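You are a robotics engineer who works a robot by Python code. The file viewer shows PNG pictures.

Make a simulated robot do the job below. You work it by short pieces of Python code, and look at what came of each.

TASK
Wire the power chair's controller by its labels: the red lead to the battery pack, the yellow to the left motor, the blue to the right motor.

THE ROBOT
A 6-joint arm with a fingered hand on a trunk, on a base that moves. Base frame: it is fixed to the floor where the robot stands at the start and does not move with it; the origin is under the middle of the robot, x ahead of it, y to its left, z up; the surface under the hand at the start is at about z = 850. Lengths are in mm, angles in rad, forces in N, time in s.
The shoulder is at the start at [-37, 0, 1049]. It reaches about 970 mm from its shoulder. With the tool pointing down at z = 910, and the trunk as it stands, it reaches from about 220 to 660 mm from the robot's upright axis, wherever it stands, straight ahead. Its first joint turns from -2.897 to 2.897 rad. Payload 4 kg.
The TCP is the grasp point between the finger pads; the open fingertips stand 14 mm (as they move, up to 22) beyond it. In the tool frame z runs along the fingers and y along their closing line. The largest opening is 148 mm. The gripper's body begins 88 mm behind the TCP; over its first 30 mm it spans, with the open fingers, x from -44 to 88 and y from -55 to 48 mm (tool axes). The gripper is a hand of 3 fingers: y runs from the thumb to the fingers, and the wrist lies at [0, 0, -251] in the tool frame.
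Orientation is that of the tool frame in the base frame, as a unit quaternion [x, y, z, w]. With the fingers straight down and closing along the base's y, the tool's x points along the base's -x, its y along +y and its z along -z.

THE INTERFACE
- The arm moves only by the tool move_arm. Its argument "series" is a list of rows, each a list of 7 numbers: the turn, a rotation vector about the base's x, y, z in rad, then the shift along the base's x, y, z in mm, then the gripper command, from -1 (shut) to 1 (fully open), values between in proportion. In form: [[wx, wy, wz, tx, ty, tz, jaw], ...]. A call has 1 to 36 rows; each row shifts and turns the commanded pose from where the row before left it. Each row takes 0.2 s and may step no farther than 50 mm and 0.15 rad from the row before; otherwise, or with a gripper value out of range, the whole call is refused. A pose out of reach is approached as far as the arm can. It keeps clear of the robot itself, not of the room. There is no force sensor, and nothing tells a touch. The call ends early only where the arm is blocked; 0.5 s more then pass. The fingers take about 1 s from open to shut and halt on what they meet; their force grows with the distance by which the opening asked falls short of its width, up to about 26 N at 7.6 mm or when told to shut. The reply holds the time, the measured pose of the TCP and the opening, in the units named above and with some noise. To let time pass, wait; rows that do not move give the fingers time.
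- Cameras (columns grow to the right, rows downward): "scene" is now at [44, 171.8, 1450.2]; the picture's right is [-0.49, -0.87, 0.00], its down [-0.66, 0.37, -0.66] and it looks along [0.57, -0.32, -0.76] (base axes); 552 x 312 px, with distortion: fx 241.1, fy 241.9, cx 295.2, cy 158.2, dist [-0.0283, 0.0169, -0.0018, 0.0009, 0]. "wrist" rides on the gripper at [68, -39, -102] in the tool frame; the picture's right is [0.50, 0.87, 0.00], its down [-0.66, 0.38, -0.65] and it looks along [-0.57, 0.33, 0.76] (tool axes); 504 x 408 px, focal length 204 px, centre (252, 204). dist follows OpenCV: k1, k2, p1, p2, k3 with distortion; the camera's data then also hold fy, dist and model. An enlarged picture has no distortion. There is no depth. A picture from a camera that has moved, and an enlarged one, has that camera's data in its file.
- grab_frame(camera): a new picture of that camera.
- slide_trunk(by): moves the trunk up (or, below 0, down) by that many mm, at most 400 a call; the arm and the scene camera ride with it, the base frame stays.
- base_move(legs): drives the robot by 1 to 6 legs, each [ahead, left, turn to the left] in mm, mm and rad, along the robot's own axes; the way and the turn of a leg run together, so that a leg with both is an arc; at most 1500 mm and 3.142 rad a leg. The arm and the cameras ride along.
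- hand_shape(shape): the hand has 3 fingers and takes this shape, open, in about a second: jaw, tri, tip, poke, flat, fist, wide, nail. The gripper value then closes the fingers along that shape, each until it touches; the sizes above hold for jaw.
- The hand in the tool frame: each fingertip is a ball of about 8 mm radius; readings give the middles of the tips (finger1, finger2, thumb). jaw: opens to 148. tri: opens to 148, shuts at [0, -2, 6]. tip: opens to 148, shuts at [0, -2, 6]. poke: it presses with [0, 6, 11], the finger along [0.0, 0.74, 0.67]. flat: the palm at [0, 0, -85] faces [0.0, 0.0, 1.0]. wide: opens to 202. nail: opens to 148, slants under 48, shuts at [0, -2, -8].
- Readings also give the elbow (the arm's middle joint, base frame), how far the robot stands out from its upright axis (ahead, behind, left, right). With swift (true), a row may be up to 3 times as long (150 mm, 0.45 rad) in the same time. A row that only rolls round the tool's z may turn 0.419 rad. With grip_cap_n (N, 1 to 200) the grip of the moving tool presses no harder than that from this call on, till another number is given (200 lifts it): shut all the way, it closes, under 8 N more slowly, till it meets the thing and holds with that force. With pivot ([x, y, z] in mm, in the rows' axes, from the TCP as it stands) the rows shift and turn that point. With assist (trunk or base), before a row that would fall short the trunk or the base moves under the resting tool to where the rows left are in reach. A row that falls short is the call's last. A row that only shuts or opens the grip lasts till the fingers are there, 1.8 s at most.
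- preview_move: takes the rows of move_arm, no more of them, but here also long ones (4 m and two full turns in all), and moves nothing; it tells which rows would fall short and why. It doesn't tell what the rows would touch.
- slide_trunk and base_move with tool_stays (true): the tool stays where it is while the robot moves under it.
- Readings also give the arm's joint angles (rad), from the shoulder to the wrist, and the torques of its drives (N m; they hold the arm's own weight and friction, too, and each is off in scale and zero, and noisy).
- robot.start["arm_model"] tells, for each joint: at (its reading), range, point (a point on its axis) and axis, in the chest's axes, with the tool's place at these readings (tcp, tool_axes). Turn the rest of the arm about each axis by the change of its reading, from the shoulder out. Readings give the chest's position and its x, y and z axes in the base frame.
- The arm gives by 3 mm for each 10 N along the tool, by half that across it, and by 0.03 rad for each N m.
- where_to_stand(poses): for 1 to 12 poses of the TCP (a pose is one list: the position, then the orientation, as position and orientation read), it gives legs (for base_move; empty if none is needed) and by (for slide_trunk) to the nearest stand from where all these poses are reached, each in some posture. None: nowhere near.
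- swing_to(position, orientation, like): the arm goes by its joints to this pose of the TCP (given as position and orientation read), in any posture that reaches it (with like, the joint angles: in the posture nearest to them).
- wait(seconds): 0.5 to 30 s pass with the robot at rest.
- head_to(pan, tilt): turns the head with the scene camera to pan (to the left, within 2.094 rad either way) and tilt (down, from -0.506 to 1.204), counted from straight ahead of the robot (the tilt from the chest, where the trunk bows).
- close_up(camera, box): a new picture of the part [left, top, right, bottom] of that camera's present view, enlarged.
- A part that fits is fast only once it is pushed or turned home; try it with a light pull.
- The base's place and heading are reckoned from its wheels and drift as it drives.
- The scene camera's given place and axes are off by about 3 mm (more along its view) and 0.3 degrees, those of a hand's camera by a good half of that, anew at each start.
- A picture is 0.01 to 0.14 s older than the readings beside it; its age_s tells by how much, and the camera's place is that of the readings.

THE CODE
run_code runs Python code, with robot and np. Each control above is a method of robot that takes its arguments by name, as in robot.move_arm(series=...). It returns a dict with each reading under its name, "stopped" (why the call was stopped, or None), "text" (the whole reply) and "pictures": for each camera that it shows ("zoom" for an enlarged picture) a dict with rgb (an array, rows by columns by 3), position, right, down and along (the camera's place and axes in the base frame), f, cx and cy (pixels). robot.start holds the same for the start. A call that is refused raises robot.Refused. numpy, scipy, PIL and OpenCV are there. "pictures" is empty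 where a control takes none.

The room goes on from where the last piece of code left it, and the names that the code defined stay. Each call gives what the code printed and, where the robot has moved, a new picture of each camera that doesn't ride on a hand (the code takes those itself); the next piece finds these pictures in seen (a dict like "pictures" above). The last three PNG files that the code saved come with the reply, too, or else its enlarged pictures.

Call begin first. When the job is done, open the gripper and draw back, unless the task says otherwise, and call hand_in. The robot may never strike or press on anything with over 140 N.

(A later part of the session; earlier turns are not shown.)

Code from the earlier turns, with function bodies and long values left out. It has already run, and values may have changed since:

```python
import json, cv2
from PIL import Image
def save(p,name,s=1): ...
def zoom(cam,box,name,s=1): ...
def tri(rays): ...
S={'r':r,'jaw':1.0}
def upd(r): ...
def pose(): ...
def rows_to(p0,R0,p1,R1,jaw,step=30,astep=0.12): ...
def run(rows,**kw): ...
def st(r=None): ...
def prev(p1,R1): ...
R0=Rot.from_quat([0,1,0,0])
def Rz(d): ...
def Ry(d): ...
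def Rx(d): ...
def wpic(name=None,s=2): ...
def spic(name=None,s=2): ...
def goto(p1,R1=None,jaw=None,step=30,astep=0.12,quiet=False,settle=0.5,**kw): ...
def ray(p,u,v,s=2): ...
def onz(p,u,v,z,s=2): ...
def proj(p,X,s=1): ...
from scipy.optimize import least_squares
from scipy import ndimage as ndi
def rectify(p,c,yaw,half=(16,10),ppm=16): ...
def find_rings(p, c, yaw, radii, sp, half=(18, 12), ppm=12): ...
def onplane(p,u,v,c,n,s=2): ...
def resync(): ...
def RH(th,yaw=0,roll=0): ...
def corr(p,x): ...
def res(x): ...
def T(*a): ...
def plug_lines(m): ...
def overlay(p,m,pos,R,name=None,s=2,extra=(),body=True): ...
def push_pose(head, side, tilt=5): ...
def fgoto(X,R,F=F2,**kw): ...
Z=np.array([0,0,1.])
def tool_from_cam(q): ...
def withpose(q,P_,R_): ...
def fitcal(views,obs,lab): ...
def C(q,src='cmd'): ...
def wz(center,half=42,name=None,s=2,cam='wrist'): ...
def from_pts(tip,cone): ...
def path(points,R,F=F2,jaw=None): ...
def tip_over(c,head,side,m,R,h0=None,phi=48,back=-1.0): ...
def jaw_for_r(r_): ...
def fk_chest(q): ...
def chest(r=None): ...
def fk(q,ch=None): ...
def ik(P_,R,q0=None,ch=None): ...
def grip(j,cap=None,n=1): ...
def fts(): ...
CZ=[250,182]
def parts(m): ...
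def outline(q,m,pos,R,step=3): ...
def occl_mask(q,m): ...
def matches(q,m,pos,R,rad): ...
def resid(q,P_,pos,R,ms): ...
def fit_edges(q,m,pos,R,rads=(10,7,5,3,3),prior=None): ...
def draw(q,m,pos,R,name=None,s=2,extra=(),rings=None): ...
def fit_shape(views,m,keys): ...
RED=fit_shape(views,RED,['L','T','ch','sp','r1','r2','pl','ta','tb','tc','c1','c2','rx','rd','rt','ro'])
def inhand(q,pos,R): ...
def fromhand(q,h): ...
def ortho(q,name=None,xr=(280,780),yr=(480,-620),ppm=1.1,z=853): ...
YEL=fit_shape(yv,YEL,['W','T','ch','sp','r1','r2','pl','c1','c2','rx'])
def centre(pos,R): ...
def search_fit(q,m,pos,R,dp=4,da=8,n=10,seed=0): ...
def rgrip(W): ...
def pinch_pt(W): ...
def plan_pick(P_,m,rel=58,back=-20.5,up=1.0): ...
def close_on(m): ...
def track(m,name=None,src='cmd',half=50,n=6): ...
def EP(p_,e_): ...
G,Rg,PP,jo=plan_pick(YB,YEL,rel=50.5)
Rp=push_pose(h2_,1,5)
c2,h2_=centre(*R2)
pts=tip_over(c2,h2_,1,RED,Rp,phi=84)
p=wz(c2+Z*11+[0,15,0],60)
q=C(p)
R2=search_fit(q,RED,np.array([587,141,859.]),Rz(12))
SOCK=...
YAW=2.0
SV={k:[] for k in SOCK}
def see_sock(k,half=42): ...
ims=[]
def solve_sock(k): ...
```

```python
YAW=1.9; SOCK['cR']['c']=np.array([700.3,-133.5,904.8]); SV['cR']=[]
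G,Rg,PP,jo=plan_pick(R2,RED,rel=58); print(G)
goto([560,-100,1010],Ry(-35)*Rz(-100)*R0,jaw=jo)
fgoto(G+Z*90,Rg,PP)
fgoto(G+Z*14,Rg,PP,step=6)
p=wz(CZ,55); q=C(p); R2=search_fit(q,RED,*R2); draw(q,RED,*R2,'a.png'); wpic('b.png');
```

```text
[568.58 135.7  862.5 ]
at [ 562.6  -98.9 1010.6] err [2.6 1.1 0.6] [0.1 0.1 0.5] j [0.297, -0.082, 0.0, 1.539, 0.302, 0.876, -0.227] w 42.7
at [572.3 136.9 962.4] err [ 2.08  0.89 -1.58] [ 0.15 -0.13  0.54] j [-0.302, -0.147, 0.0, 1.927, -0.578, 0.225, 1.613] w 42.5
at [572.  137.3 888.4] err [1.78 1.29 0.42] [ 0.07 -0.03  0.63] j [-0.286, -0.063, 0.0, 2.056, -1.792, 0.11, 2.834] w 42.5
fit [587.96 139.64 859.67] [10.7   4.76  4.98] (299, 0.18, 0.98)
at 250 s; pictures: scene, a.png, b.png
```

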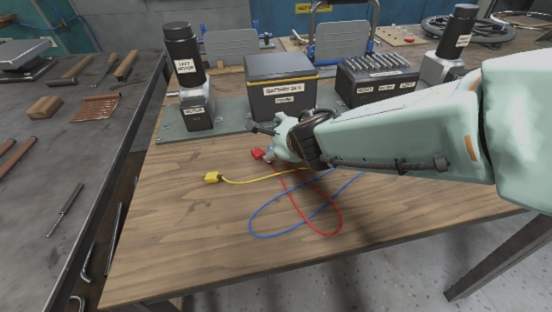

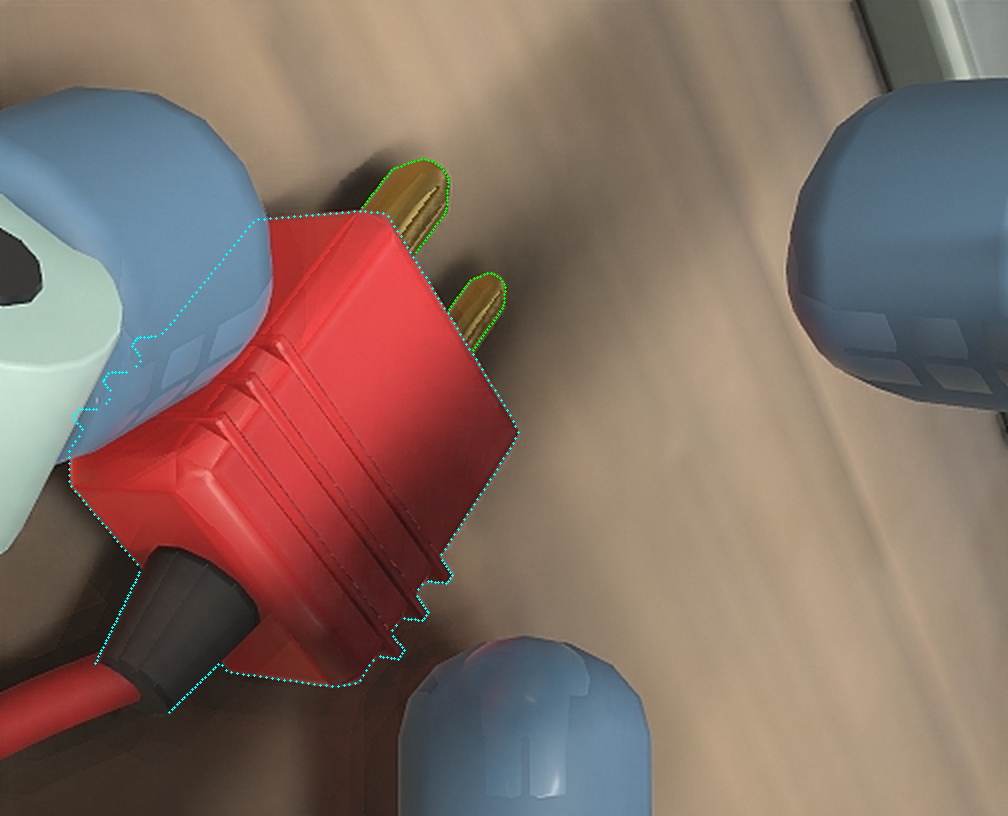

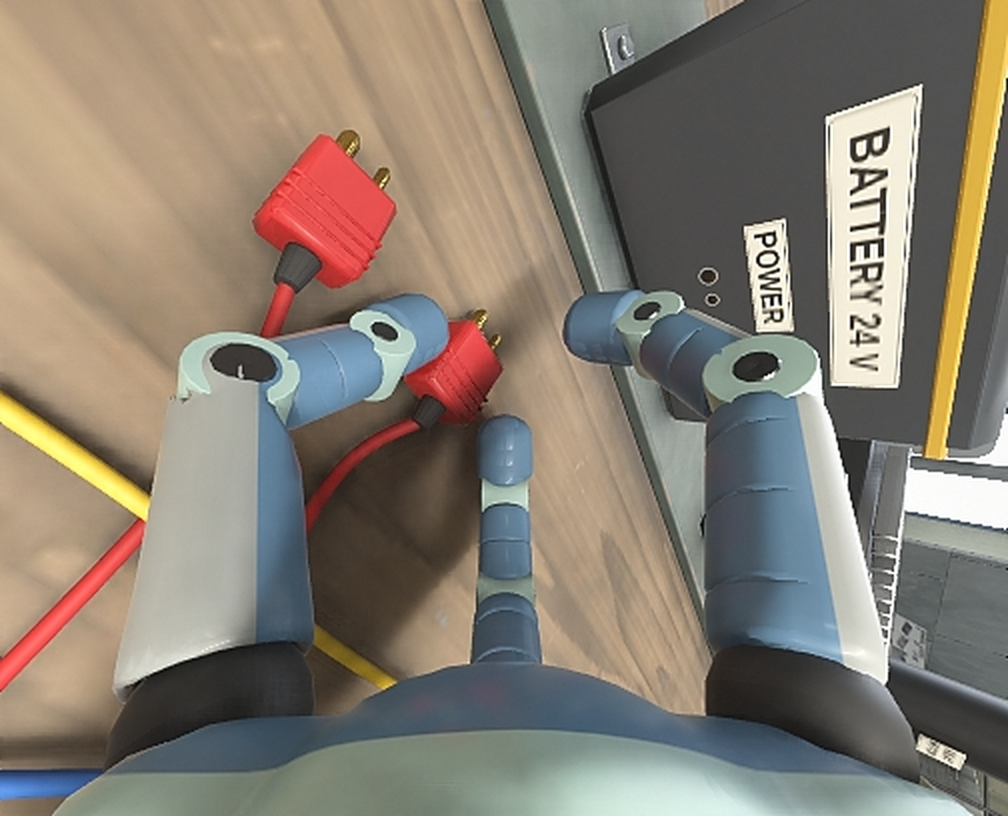

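```python
G,Rg,PP,jo=plan_pick(R2,RED,rel=53.5,back=-21); print(G, ik(G-Rg.apply(PP),Rg))
fgoto(G+Z*12,Rg,PP,step=3,astep=0.01)
fgoto(G,Rg,PP,step=2)
close_on(RED)
q=C(wz(CZ,50)); S['hh']=inhand(q,*R2)
track(RED,'a.png')
goto(S['cp']+Z*45,step=4)
track(RED,'b.png');
```

```text
[567.5  135.69 862.5 ] (array([-0.29, -0.04,  0.  ,  2.02, -1.  ,  0.14,  2.06]), np.float64(3.6944866918449625e-13))
at [571.6 136.5 886.1] err [1.54 0.33 0.29] [ 0.1  -0.06  0.47] j [-0.286, -0.052, 0.0, 1.995, -0.782, 0.152, 1.827] w 42.5
at [570.4 136.1 875.5] err [ 0.34 -0.07  1.69] [ 0.1  -0.06  0.47] j [-0.283, -0.037, 0.0, 2.012, -0.956, 0.127, 2.002] w 42.5
w 28.6 r [18.92 22.   23.2 ] z [5.7 6.7 5.7] [570.5, 136.1, 875.6]
w 25.1 r [ 7.02 19.44 21.91] z [0.3 6.3 5.9] [570.5, 136.1, 875.5]
fit [588.73 141.09 859.74] [12.56  8.37 -0.83] (287, 0.28, 0.96)
  pinch in plug [-21.1    0.23  -0.14] r [ 7.02 19.44 21.91]
at [570.7 137.8 921.5] err [0.64 1.63 2.69] [ 0.1  -0.06  0.47] j [-0.293, -0.093, 0.0, 1.939, -0.513, 0.232, 1.557] w 25.8
fit [588.7  140.32 904.8 ] [12.15  7.27  1.7 ] (294, 0.27, 0.97)
  pinch in plug [-21.35   0.25   0.28] r [ 2.85 19.42 21.2 ]
at 262 s; pictures: scene, a.png, b.png
```

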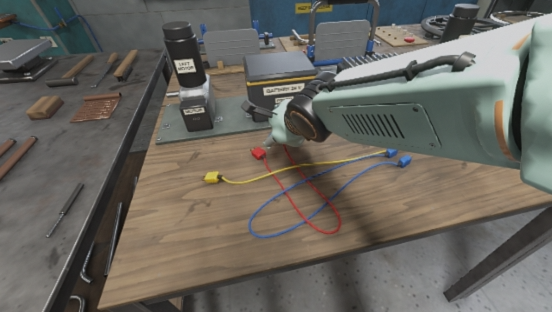

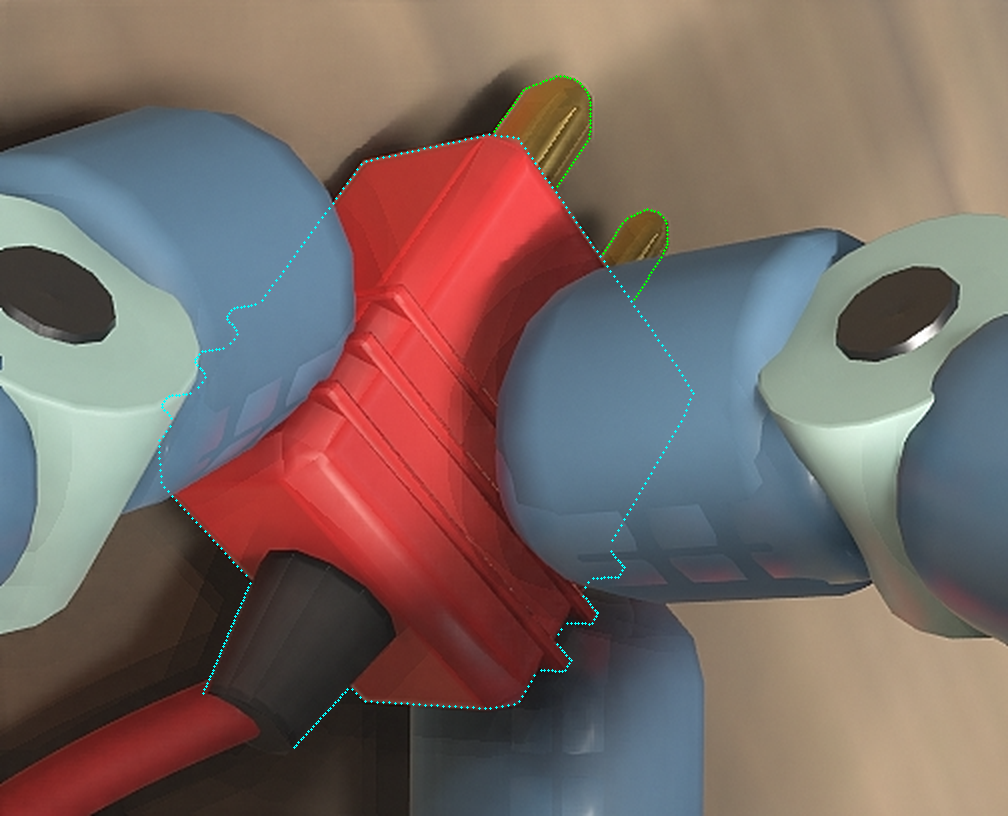

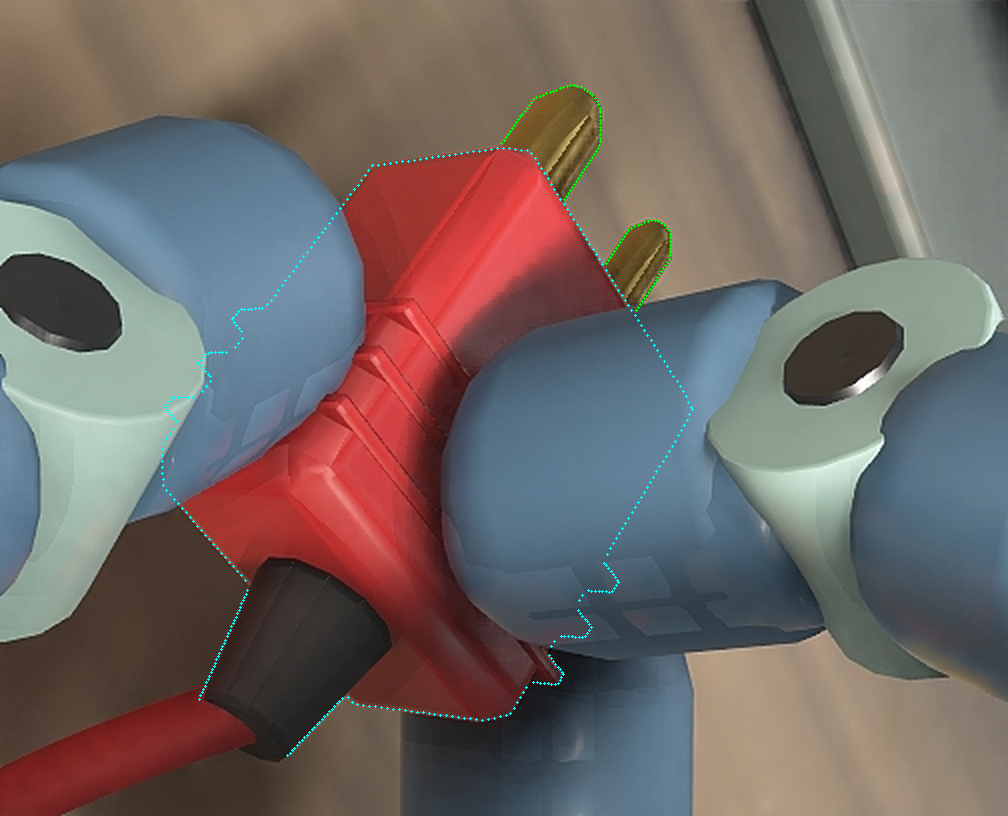

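```python
def plug_to(pos,R,**kw):
    hp,hR=S['hh']; Rt=R*hR.inv(); return goto(np.array(pos,float)-Rt.apply(hp),Rt,**kw)
def sock_pose(k,gap): 
    R=Rz(YAW); return SOCK[k]['c']-R.apply([12+gap,0,0]),R
plug_to([600,30,915],Rz(-10)*Ry(10),step=12)
spic('a.png')
plug_to([630,-110,915],Rz(-10)*Ry(5),step=12)
plug_to(*sock_pose('cB',40),step=12)
track(RED,'b.png'); wpic('c.png');
```

```text
at [584.   34.1 932.2] err [2.09 0.7  2.3 ] [-0.16 -0.19  0.3 ] j [-0.206, -0.084, 0.0, 1.862, -0.791, 0.473, 1.995] w 25.5
at [ 613.3 -104.   930.4] err [2.6  2.39 2.17] [-0.11 -0.11  0.54] j [0.175, -0.031, 0.0, 1.847, -0.021, 0.188, 1.087] w 25.5
at [ 630.5 -204.8  918.4] err [0.56 0.93 2.14] [-0.09 -0.26  0.29] j [0.501, 0.126, 0.0, 1.747, 1.408, 0.478, -0.559] w 25.5
fit [ 650.47 -205.29  904.13] [ 1.47 -0.1   1.33] (283, 0.27, 0.97)
  pinch in plug [-22.14  -0.03   0.19] r [ 3.54 20.77 21.2 ]
at 271 s; pictures: scene, a.png, b.png, c.png
```

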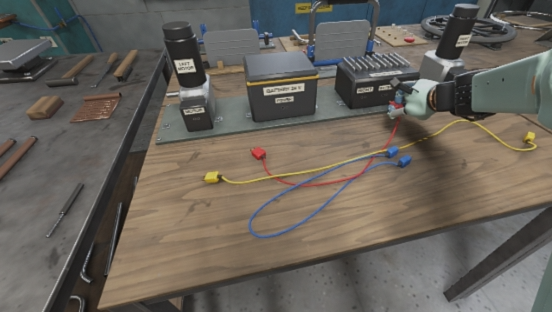

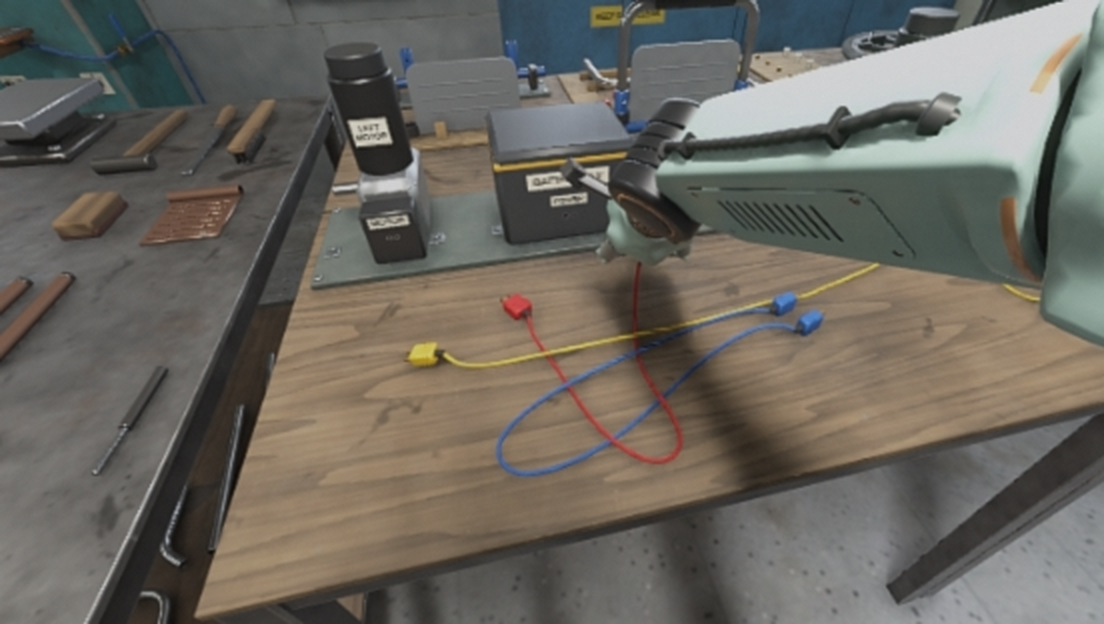

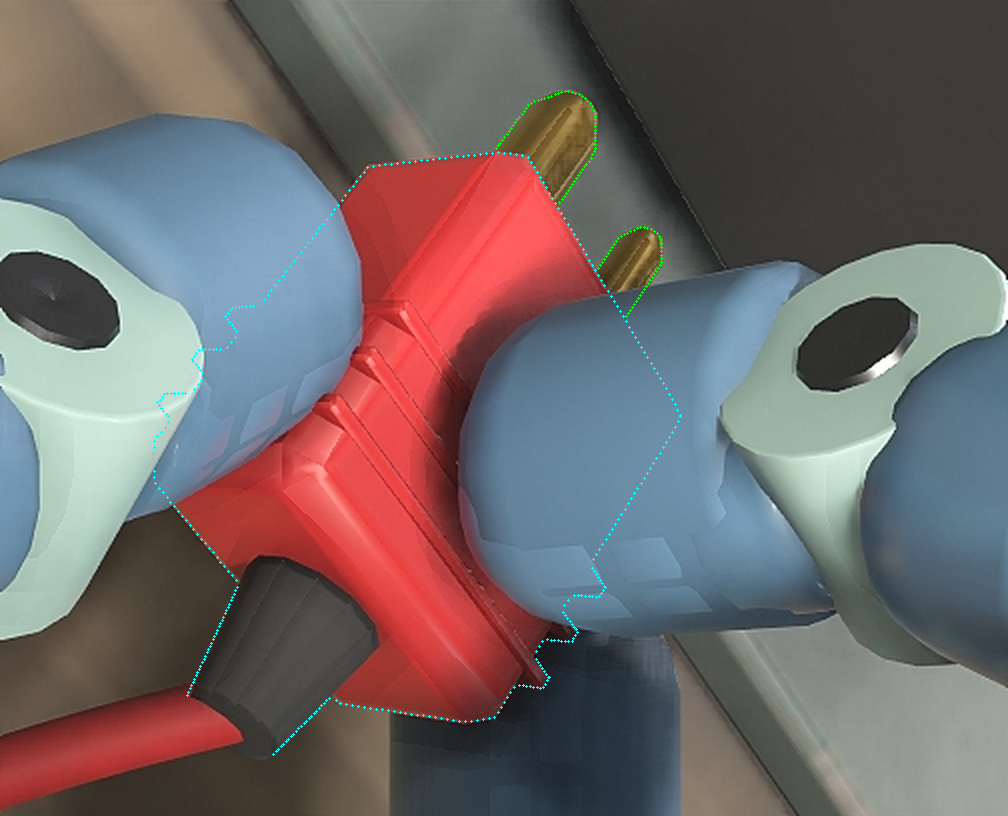

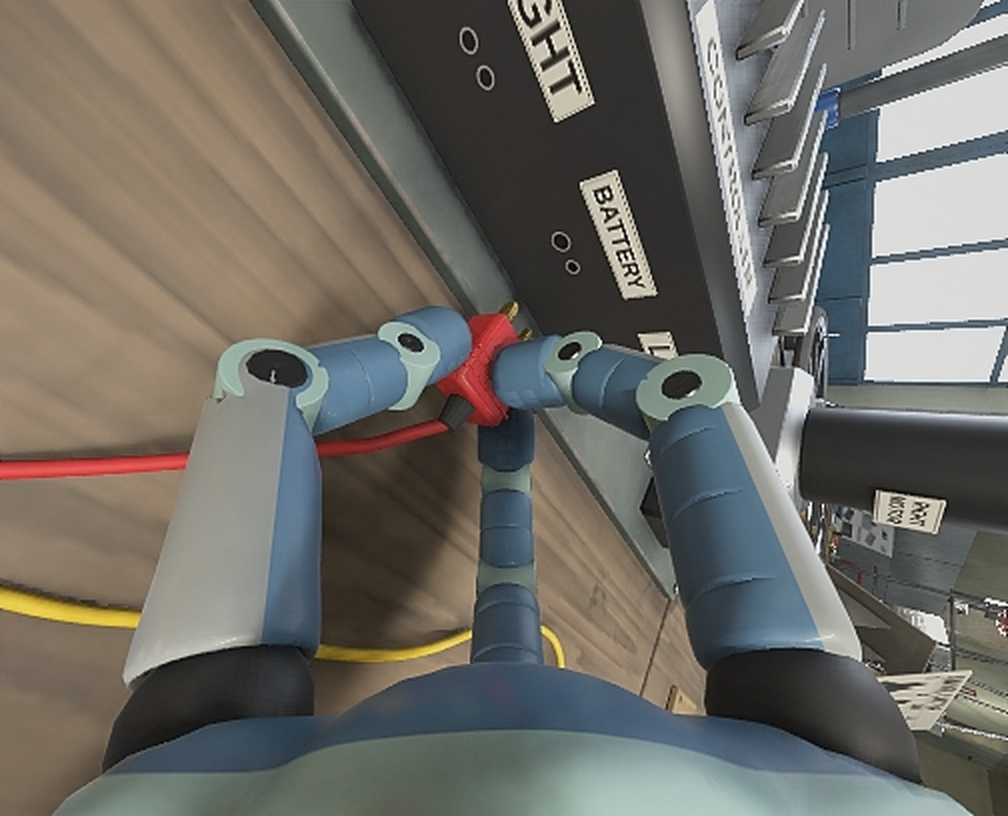

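```python
def sock_in(q,k):
    s=SOCK[k]; o,rad,sc,im=find_rings(q,s['c'],YAW,s['rad'],s['sp'],half=(16,10))
    n=Rz(YAW).apply([1,0,0]); ey=Rz(YAW).apply([0,1,0])
    h=[onplane(q,u,v,s['c'],n,1) for u,v in o]; c=(h[0]+h[1])/2; sp=np.linalg.norm(h[0]-h[1])
    c2=q['position']+(c-q['position'])*s['sp']/sp
    print('  rings sc',round(sc,2),'r',np.round(rad,2),'plane',c,'sp',round(sp,2),'dz',round(h[0][2]-h[1][2],2),'byscale',c2)
    return c,c2,sc
def rel(k,m,name=None,src='cmd',cz=(262,168),half=52,rings=True):
    p=wz(cz,half); q=C(p,src); pos,R=fromhand(q,S['hh']); pos,R=search_fit(q,m,pos,R,dp=1.5,da=4,n=3); S['hh']=inhand(q,pos,R); S['q']=q
    c=SOCK[k]['c']
    if rings: c,c2,sc=sock_in(q,k); S['sc']=(c,c2,sc)
    Rs=Rz(YAW); tip=Rs.inv().apply(pos+R.apply([12,0,0])-c); ang=(Rs.inv()*R).as_euler('ZYX',degrees=True)
    print('  tip rel socket',tip,'face',Rs.inv().apply(pos-c),'ang',ang)
    sp=SOCK[k]['sp']/2
    if name: draw(q,m,pos,R,name,extra=[c+Rs.apply([0,sp,0]),c+Rs.apply([0,-sp,0])])
    return tip,ang
plug_to(*sock_pose('cB',20),step=5); rel('cB',RED,'a.png')
plug_to(*sock_pose('cB',9),step=4); rel('cB',RED,'b.png');
```

```text
at [ 651.4 -204.3  917.8] err [1.27 0.59 0.86] [-0.18 -0.29  0.37] j [0.48, 0.166, 0.0, 1.681, 1.367, 0.463, -0.532] w 25.5
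fit [ 670.91 -204.59  904.69] [ 2.08 -0.54 -0.48] (196, 0.23, 0.94)
  rings sc 0.85 r [3.83 2.83] plane [ 702.65 -204.49  904.09] sp 12.0 dz 0.05 byscale [ 702.62 -204.47  904.11]
  tip rel socket [-19.73   0.99   0.72] face [-31.73   0.95   0.61] ang [ 0.18 -0.54 -0.48]
at [ 662.3 -203.4  919.1] err [1.34 1.16 1.86] [-0.31  0.04  0.15] j [0.468, 0.19, 0.0, 1.637, 1.306, 0.459, -0.461] w 25.5
fit [ 681.55 -204.22  904.87] [ 1.8   0.22 -0.64] (189, 0.24, 0.94)
  rings sc 0.85 r [3.83 2.82] plane [ 702.67 -204.92  904.11] sp 12.03 dz 0.05 byscale [ 702.44 -204.78  904.32]
  tip rel socket [-9.08  1.38  0.71] face [-21.08   1.4    0.76] ang [-0.1   0.22 -0.64]
at 274 s; pictures: scene, a.png, b.png
```

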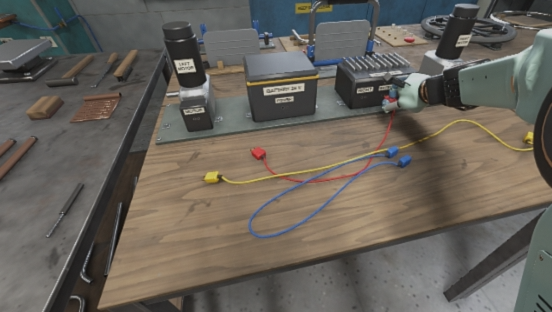

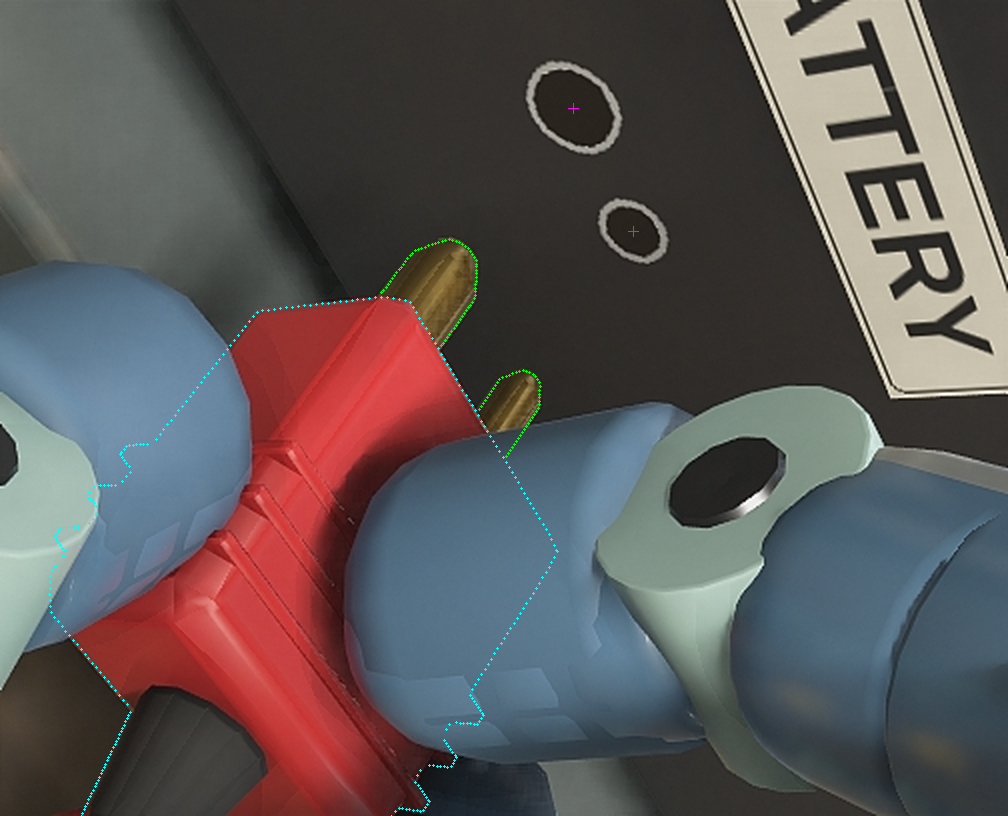

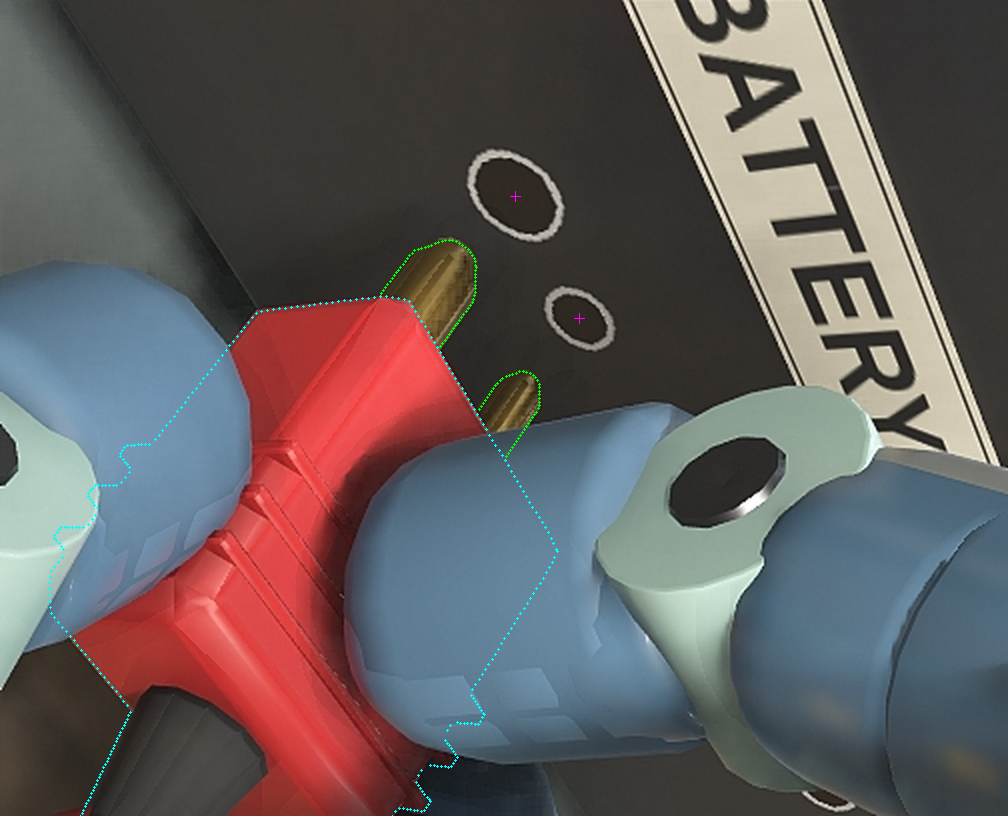

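```python
import functools
_rel=rel
def rel(k,m,name=None,src='cmd',rings=True): return _rel(k,m,name,src,cz=(256,178),half=56,rings=rings)
SOCK['cB']['c']=np.array([702.55,-204.8,904.2])
grip(jaw_for_r(17),22)
rel('cB',RED,'a.png')
plug_to(*sock_pose('cB',5),step=2); rel('cB',RED,'b.png');
```

```text
w 24.1 r [ 1.3  19.86 21.2 ] z [-3.5  5.4  4.9] [662.3, -203.4, 919.1]
fit [ 681.38 -204.01  903.79] [ 1.93  3.17 -1.18] (221, 0.27, 0.94)
  rings sc 0.86 r [3.82 2.82] plane [ 702.55 -204.82  904.22] sp 12.01 dz 0.05 byscale [ 702.5  -204.78  904.27]
  tip rel socket [-9.15  1.52 -1.09] face [-21.13   1.51  -0.42] ang [ 0.03  3.17 -1.18]
at [ 665.7 -204.9  919. ] err [1.27 1.28 2.51] [-0.13 -0.18  0.71] j [0.48, 0.201, 0.0, 1.663, 1.504, 0.48, -0.649] w 23.9
fit [ 685.52 -205.26  904.45] [ 2.33 -0.8  -0.36] (226, 0.26, 0.94)
  rings sc 0.83 r [3.83 2.82] plane [ 702.56 -204.99  903.91] sp 12.0 dz 0.04 byscale [ 702.58 -205.    903.89]
  tip rel socket [-5.04  0.38  0.71] face [-17.03   0.29   0.54] ang [ 0.43 -0.8  -0.36]
at 276 s; pictures: scene, a.png, b.png
```

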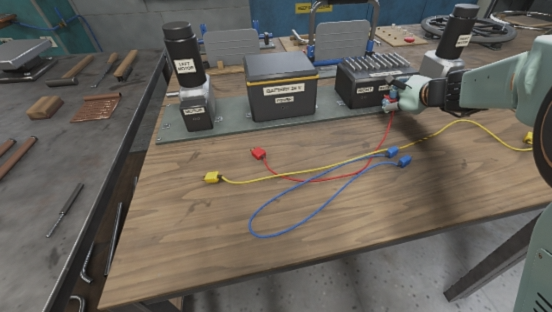

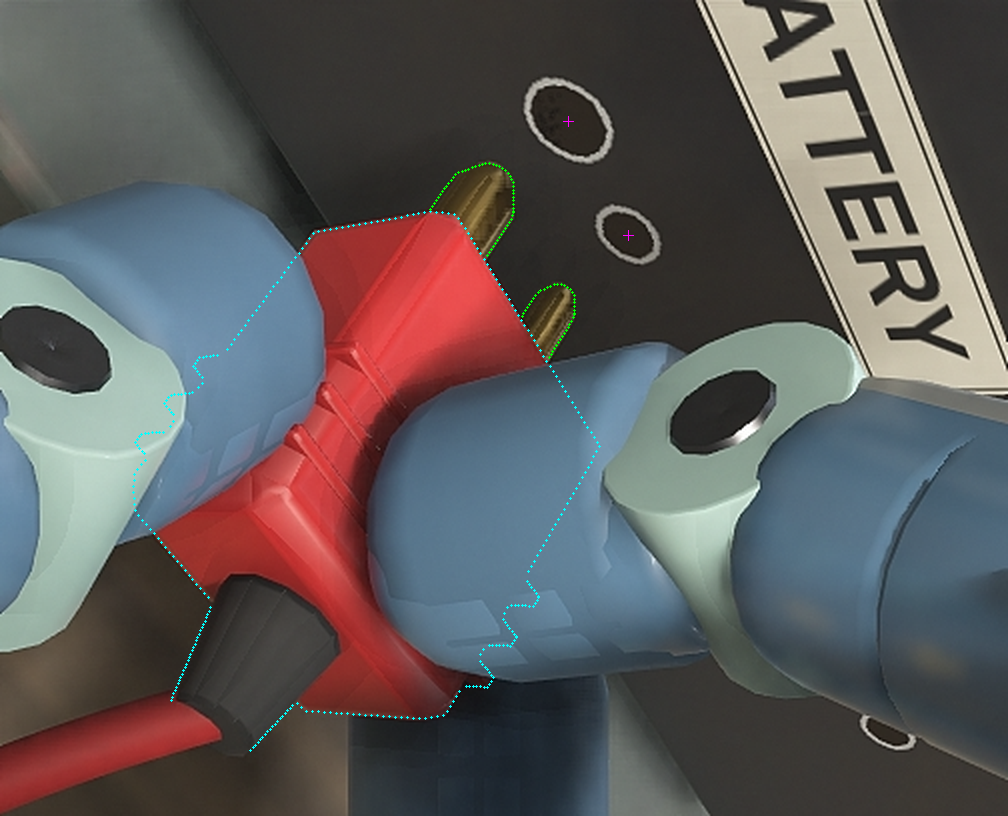

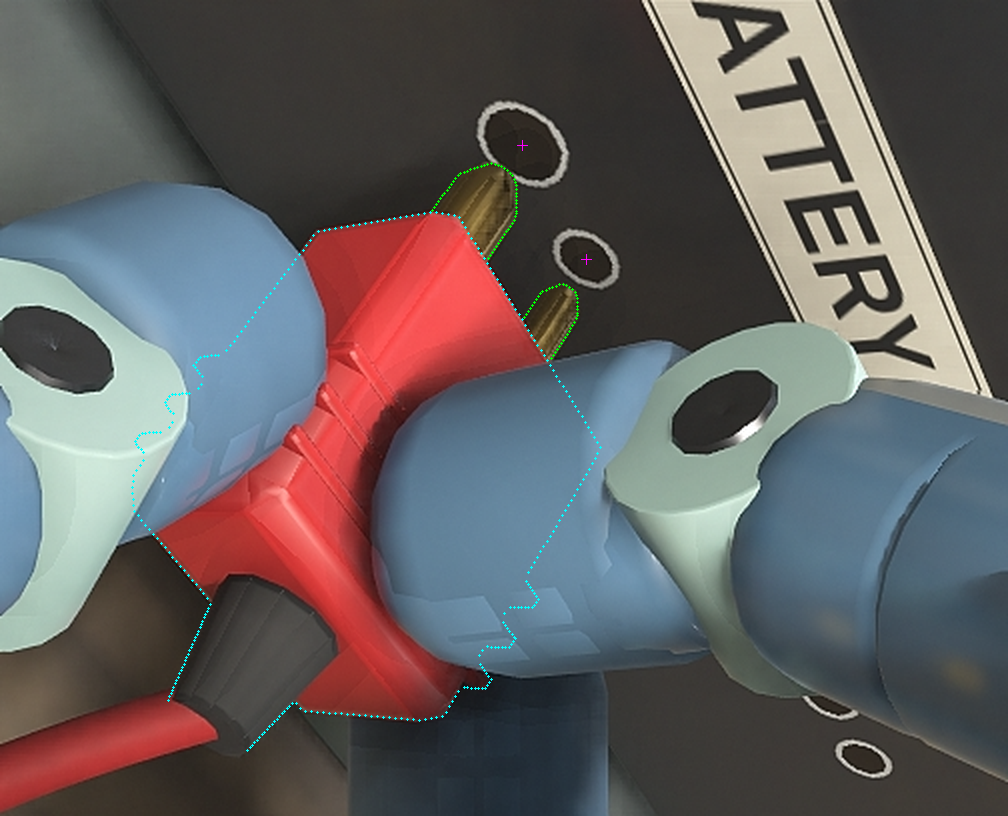

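```python
def shifted(q,d):
    q=dict(q); q['position']=q['position']+d; q['tool']=(q['tool'][0]+d,q['tool'][1]); return q
def face_grid(k):
    ey=Rz(YAW).apply([0,1,0]); a,b=np.meshgrid(np.arange(-32,32,0.2),np.arange(8,40,0.2))
    return SOCK[k]['c']+a.reshape(-1,1)*ey+b.reshape(-1,1)*Z
def samp(q,X,sig):
    key='g%s'%sig
    if key not in q: q[key]=cv2.GaussianBlur(np.log(q['rgb'].astype('f4').mean(2)+10),(0,0),sig)
    uv=proj(q,X)-0.5; return ndi.map_coordinates(q[key],[uv[:,1],uv[:,0]],order=1,mode='nearest')
def okmask(q,X):
    occ=ndi.binary_dilation(occl_mask(q,RED),iterations=14); uv=proj(q,X).astype(int); Hh,Ww=occ.shape
    ok=(uv[:,0]>12)&(uv[:,0]<Ww-12)&(uv[:,1]>12)&(uv[:,1]<Hh-12); ok[ok]&=~occ[uv[ok,1],uv[ok,0]]; return ok
def set_ref(k):
    q=S['q']; c=(S['sc'][0]+S['sc'][1])/2; q=shifted(q,SOCK[k]['c']-c); X=face_grid(k); X=X[okmask(q,X)]
    v=samp(q,X,6); X=X[v>np.percentile(v,5)+0.15][::2]; S['ref']=(q,X); print('ref pts',len(X))
def face_track(q,d0=np.zeros(3)):
    q0,X=S['ref']; X=X[okmask(shifted(q,d0),X)]; d=np.array(d0,float)
    for sig in (8,4,1.5):
        a=samp(q0,X,sig); a=(a-a.mean())/a.std(); samp(q,X[:2],sig)
        def rs(x):
            b=samp(shifted(q,x),X,sig); return np.r_[(b-b.mean())/b.std()-a,x*0.3]
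        f=least_squares(rs,d,diff_step=None,loss='soft_l1',f_scale=0.3,jac='2-point',x_scale=1.0); d=f.x
    return d,float(np.sqrt(np.mean(f.fun**2))),len(X)
def rel2(k,m,name=None):
    p=wz((256,178),56); q=C(p); d,e_,n=face_track(q,S.get('d',np.zeros(3))); S['d']=d; q=shifted(q,d)
    pos,R=fromhand(q,S['hh']); pos,R=search_fit(q,m,pos,R,dp=1.5,da=4,n=2); S['hh']=inhand(q,pos,R)
    Rs=Rz(YAW); c=SOCK[k]['c']; ft=np.array(S['r']['fingertips'])
    print('  hand lag',Rs.inv().apply(d),'rms',round(e_,2),n,'| face',Rs.inv().apply(pos-c),'tip',Rs.inv().apply(pos+R.apply([12,0,0])-c),'ang',(Rs.inv()*R).as_euler('ZYX',degrees=True),'tq',S['r']['joint torques'])
    if name: draw(q,m,pos,R,name)
    return Rs.inv().apply(pos-c)
def nudge(dx,dy=0,dz=0,step=1.0): return goto(S['cp']+Rz(YAW).apply([dx,dy,dz]),step=step,quiet=True)
set_ref('cB'); S['d']=np.zeros(3)
nudge(3.5,-0.3,-0.5); rel2('cB',RED,'a.png')
nudge(3); rel2('cB',RED,'b.png')
nudge(2); rel2('cB',RED,'c.png');
```

```text
ref pts 6321
fit [ 689.18 -205.03  903.93] [ 2.41 -0.48 -0.29] (226, 0.22, 0.88)
  hand lag [0.17 0.43 0.08] rms 0.06 5682 | face [-13.37   0.21  -0.27] tip [-1.37  0.32 -0.17] ang [ 0.51 -0.48 -0.29] tq [1.3, -12.58, -0.17, -4.58, 0.31, 0.0, 0.0]
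fit [ 691.85 -205.67  903.75] [ 2.3  -0.37 -0.16] (221, 0.26, 0.88)
  hand lag [-0.18 -0.27 -0.09] rms 0.08 4809 | face [-10.72  -0.52  -0.45] tip [ 1.27 -0.43 -0.37] ang [ 0.4  -0.37 -0.16] tq [1.41, -12.6, -0.18, -4.54, 0.31, 0.0, 0.0]
fit [ 693.64 -205.81  903.56] [1.75 0.24 0.28] (224, 0.29, 0.85)
  hand lag [-0.19 -0.29 -0.01] rms 0.09 4615 | face [-8.94 -0.72 -0.64] tip [ 3.06 -0.75 -0.69] ang [-0.15  0.24  0.28] tq [0.03, -12.71, -0.22, -4.82, 0.36, 0.14, 0.0]
at 281 s; pictures: scene, a.png, b.png, c.png
```

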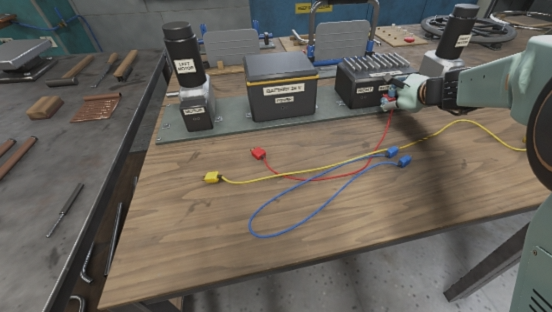

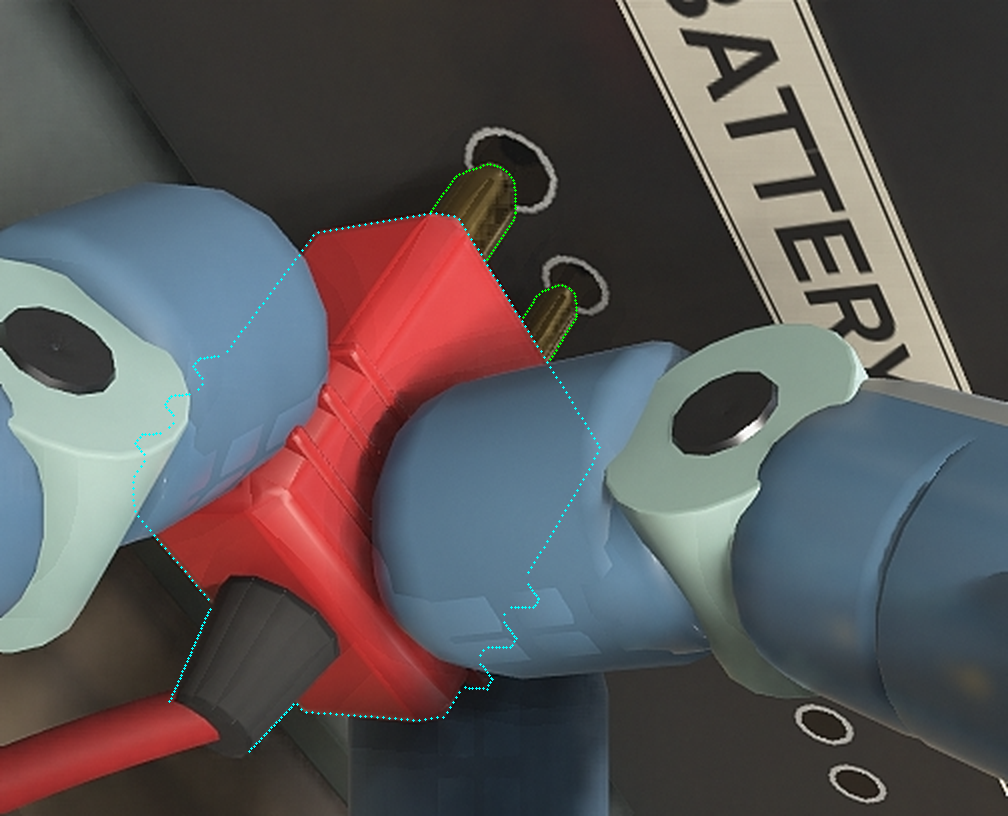

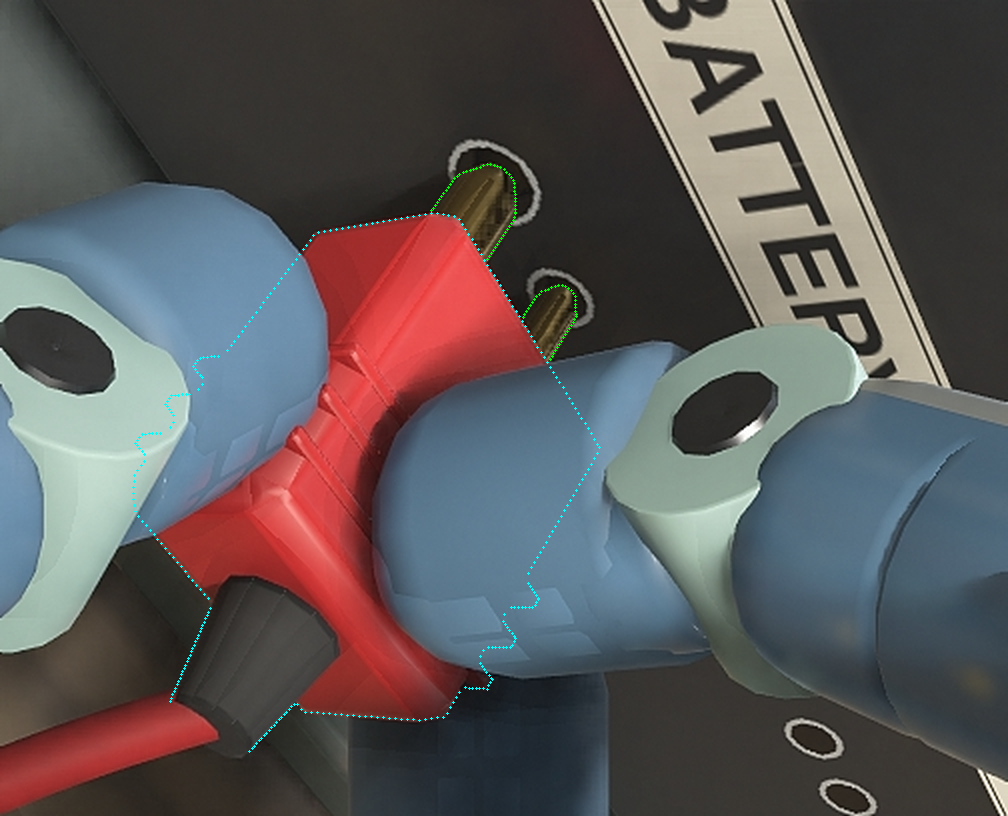

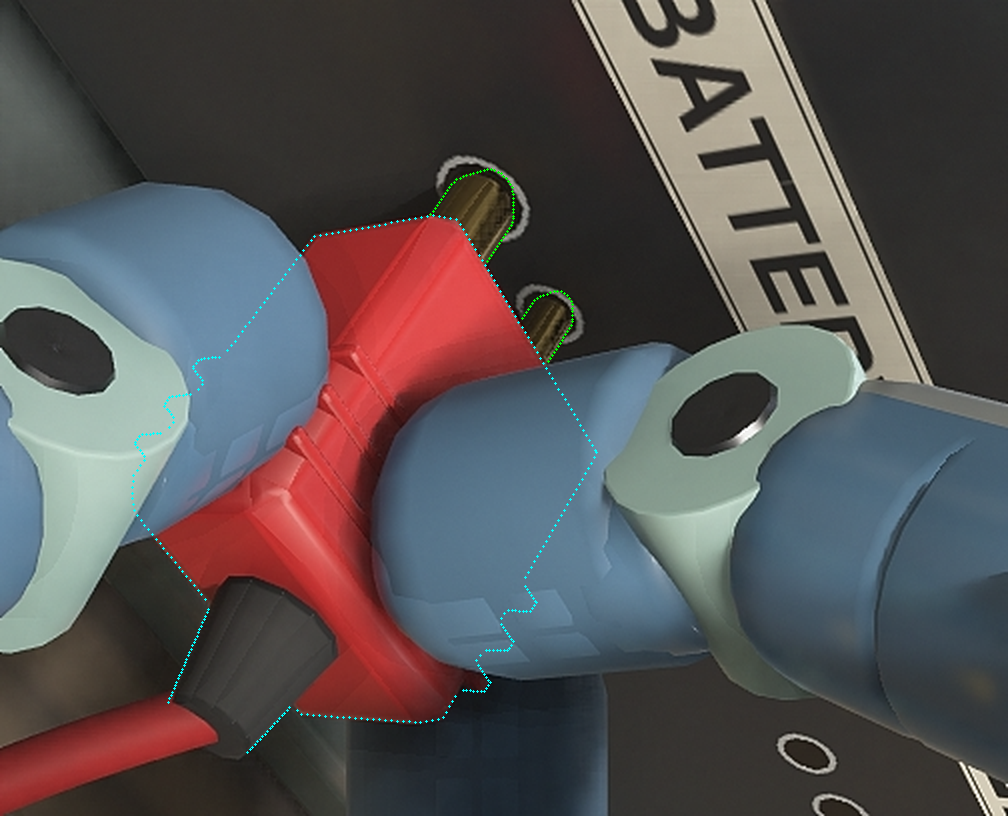

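```python
_parts=parts
def parts(m):
    P_=_parts(m)
    if m.get('nopins'): P_.pop('pinL');P_.pop('pinR')
    return P_
REDN=dict(RED,nopins=True)
for i in range(3):
    nudge(2,0.1,0.1); rel2('cB',REDN,'abc'[i]+'.png')
```

```text
fit [ 694.9  -205.69  903.3 ] [ 1.79 -0.21  0.32] (134, 0.17, 0.95)
  hand lag [-0.68 -0.36 -0.4 ] rms 0.12 4105 | face [-7.67 -0.64 -0.9 ] tip [ 4.33 -0.66 -0.86] ang [-0.11 -0.21  0.32] tq [-0.33, -12.64, -0.25, -5.18, 0.45, 0.16, 0.0]
fit [ 696.92 -205.22  903.45] [ 1.68 -0.35  0.69] (131, 0.19, 0.95)
  hand lag [-0.57 -0.07 -0.3 ] rms 0.15 3807 | face [-5.64 -0.23 -0.75] tip [ 6.36 -0.27 -0.67] ang [-0.22 -0.35  0.69] tq [-0.65, -12.75, -0.27, -5.22, 0.48, 0.16, 0.0]
fit [ 698.43 -205.6   903.14] [1.86 1.02 0.75] (138, 0.18, 0.96)
  hand lag [-0.86 -0.74 -0.14] rms 0.17 3217 | face [-4.14 -0.67 -1.06] tip [ 7.85 -0.67 -1.27] ang [-0.04  1.02  0.75] tq [-0.87, -12.74, -0.21, -5.72, 0.58, 0.07, 0.01]
at 285 s; pictures: scene, a.png, b.png, c.png
```

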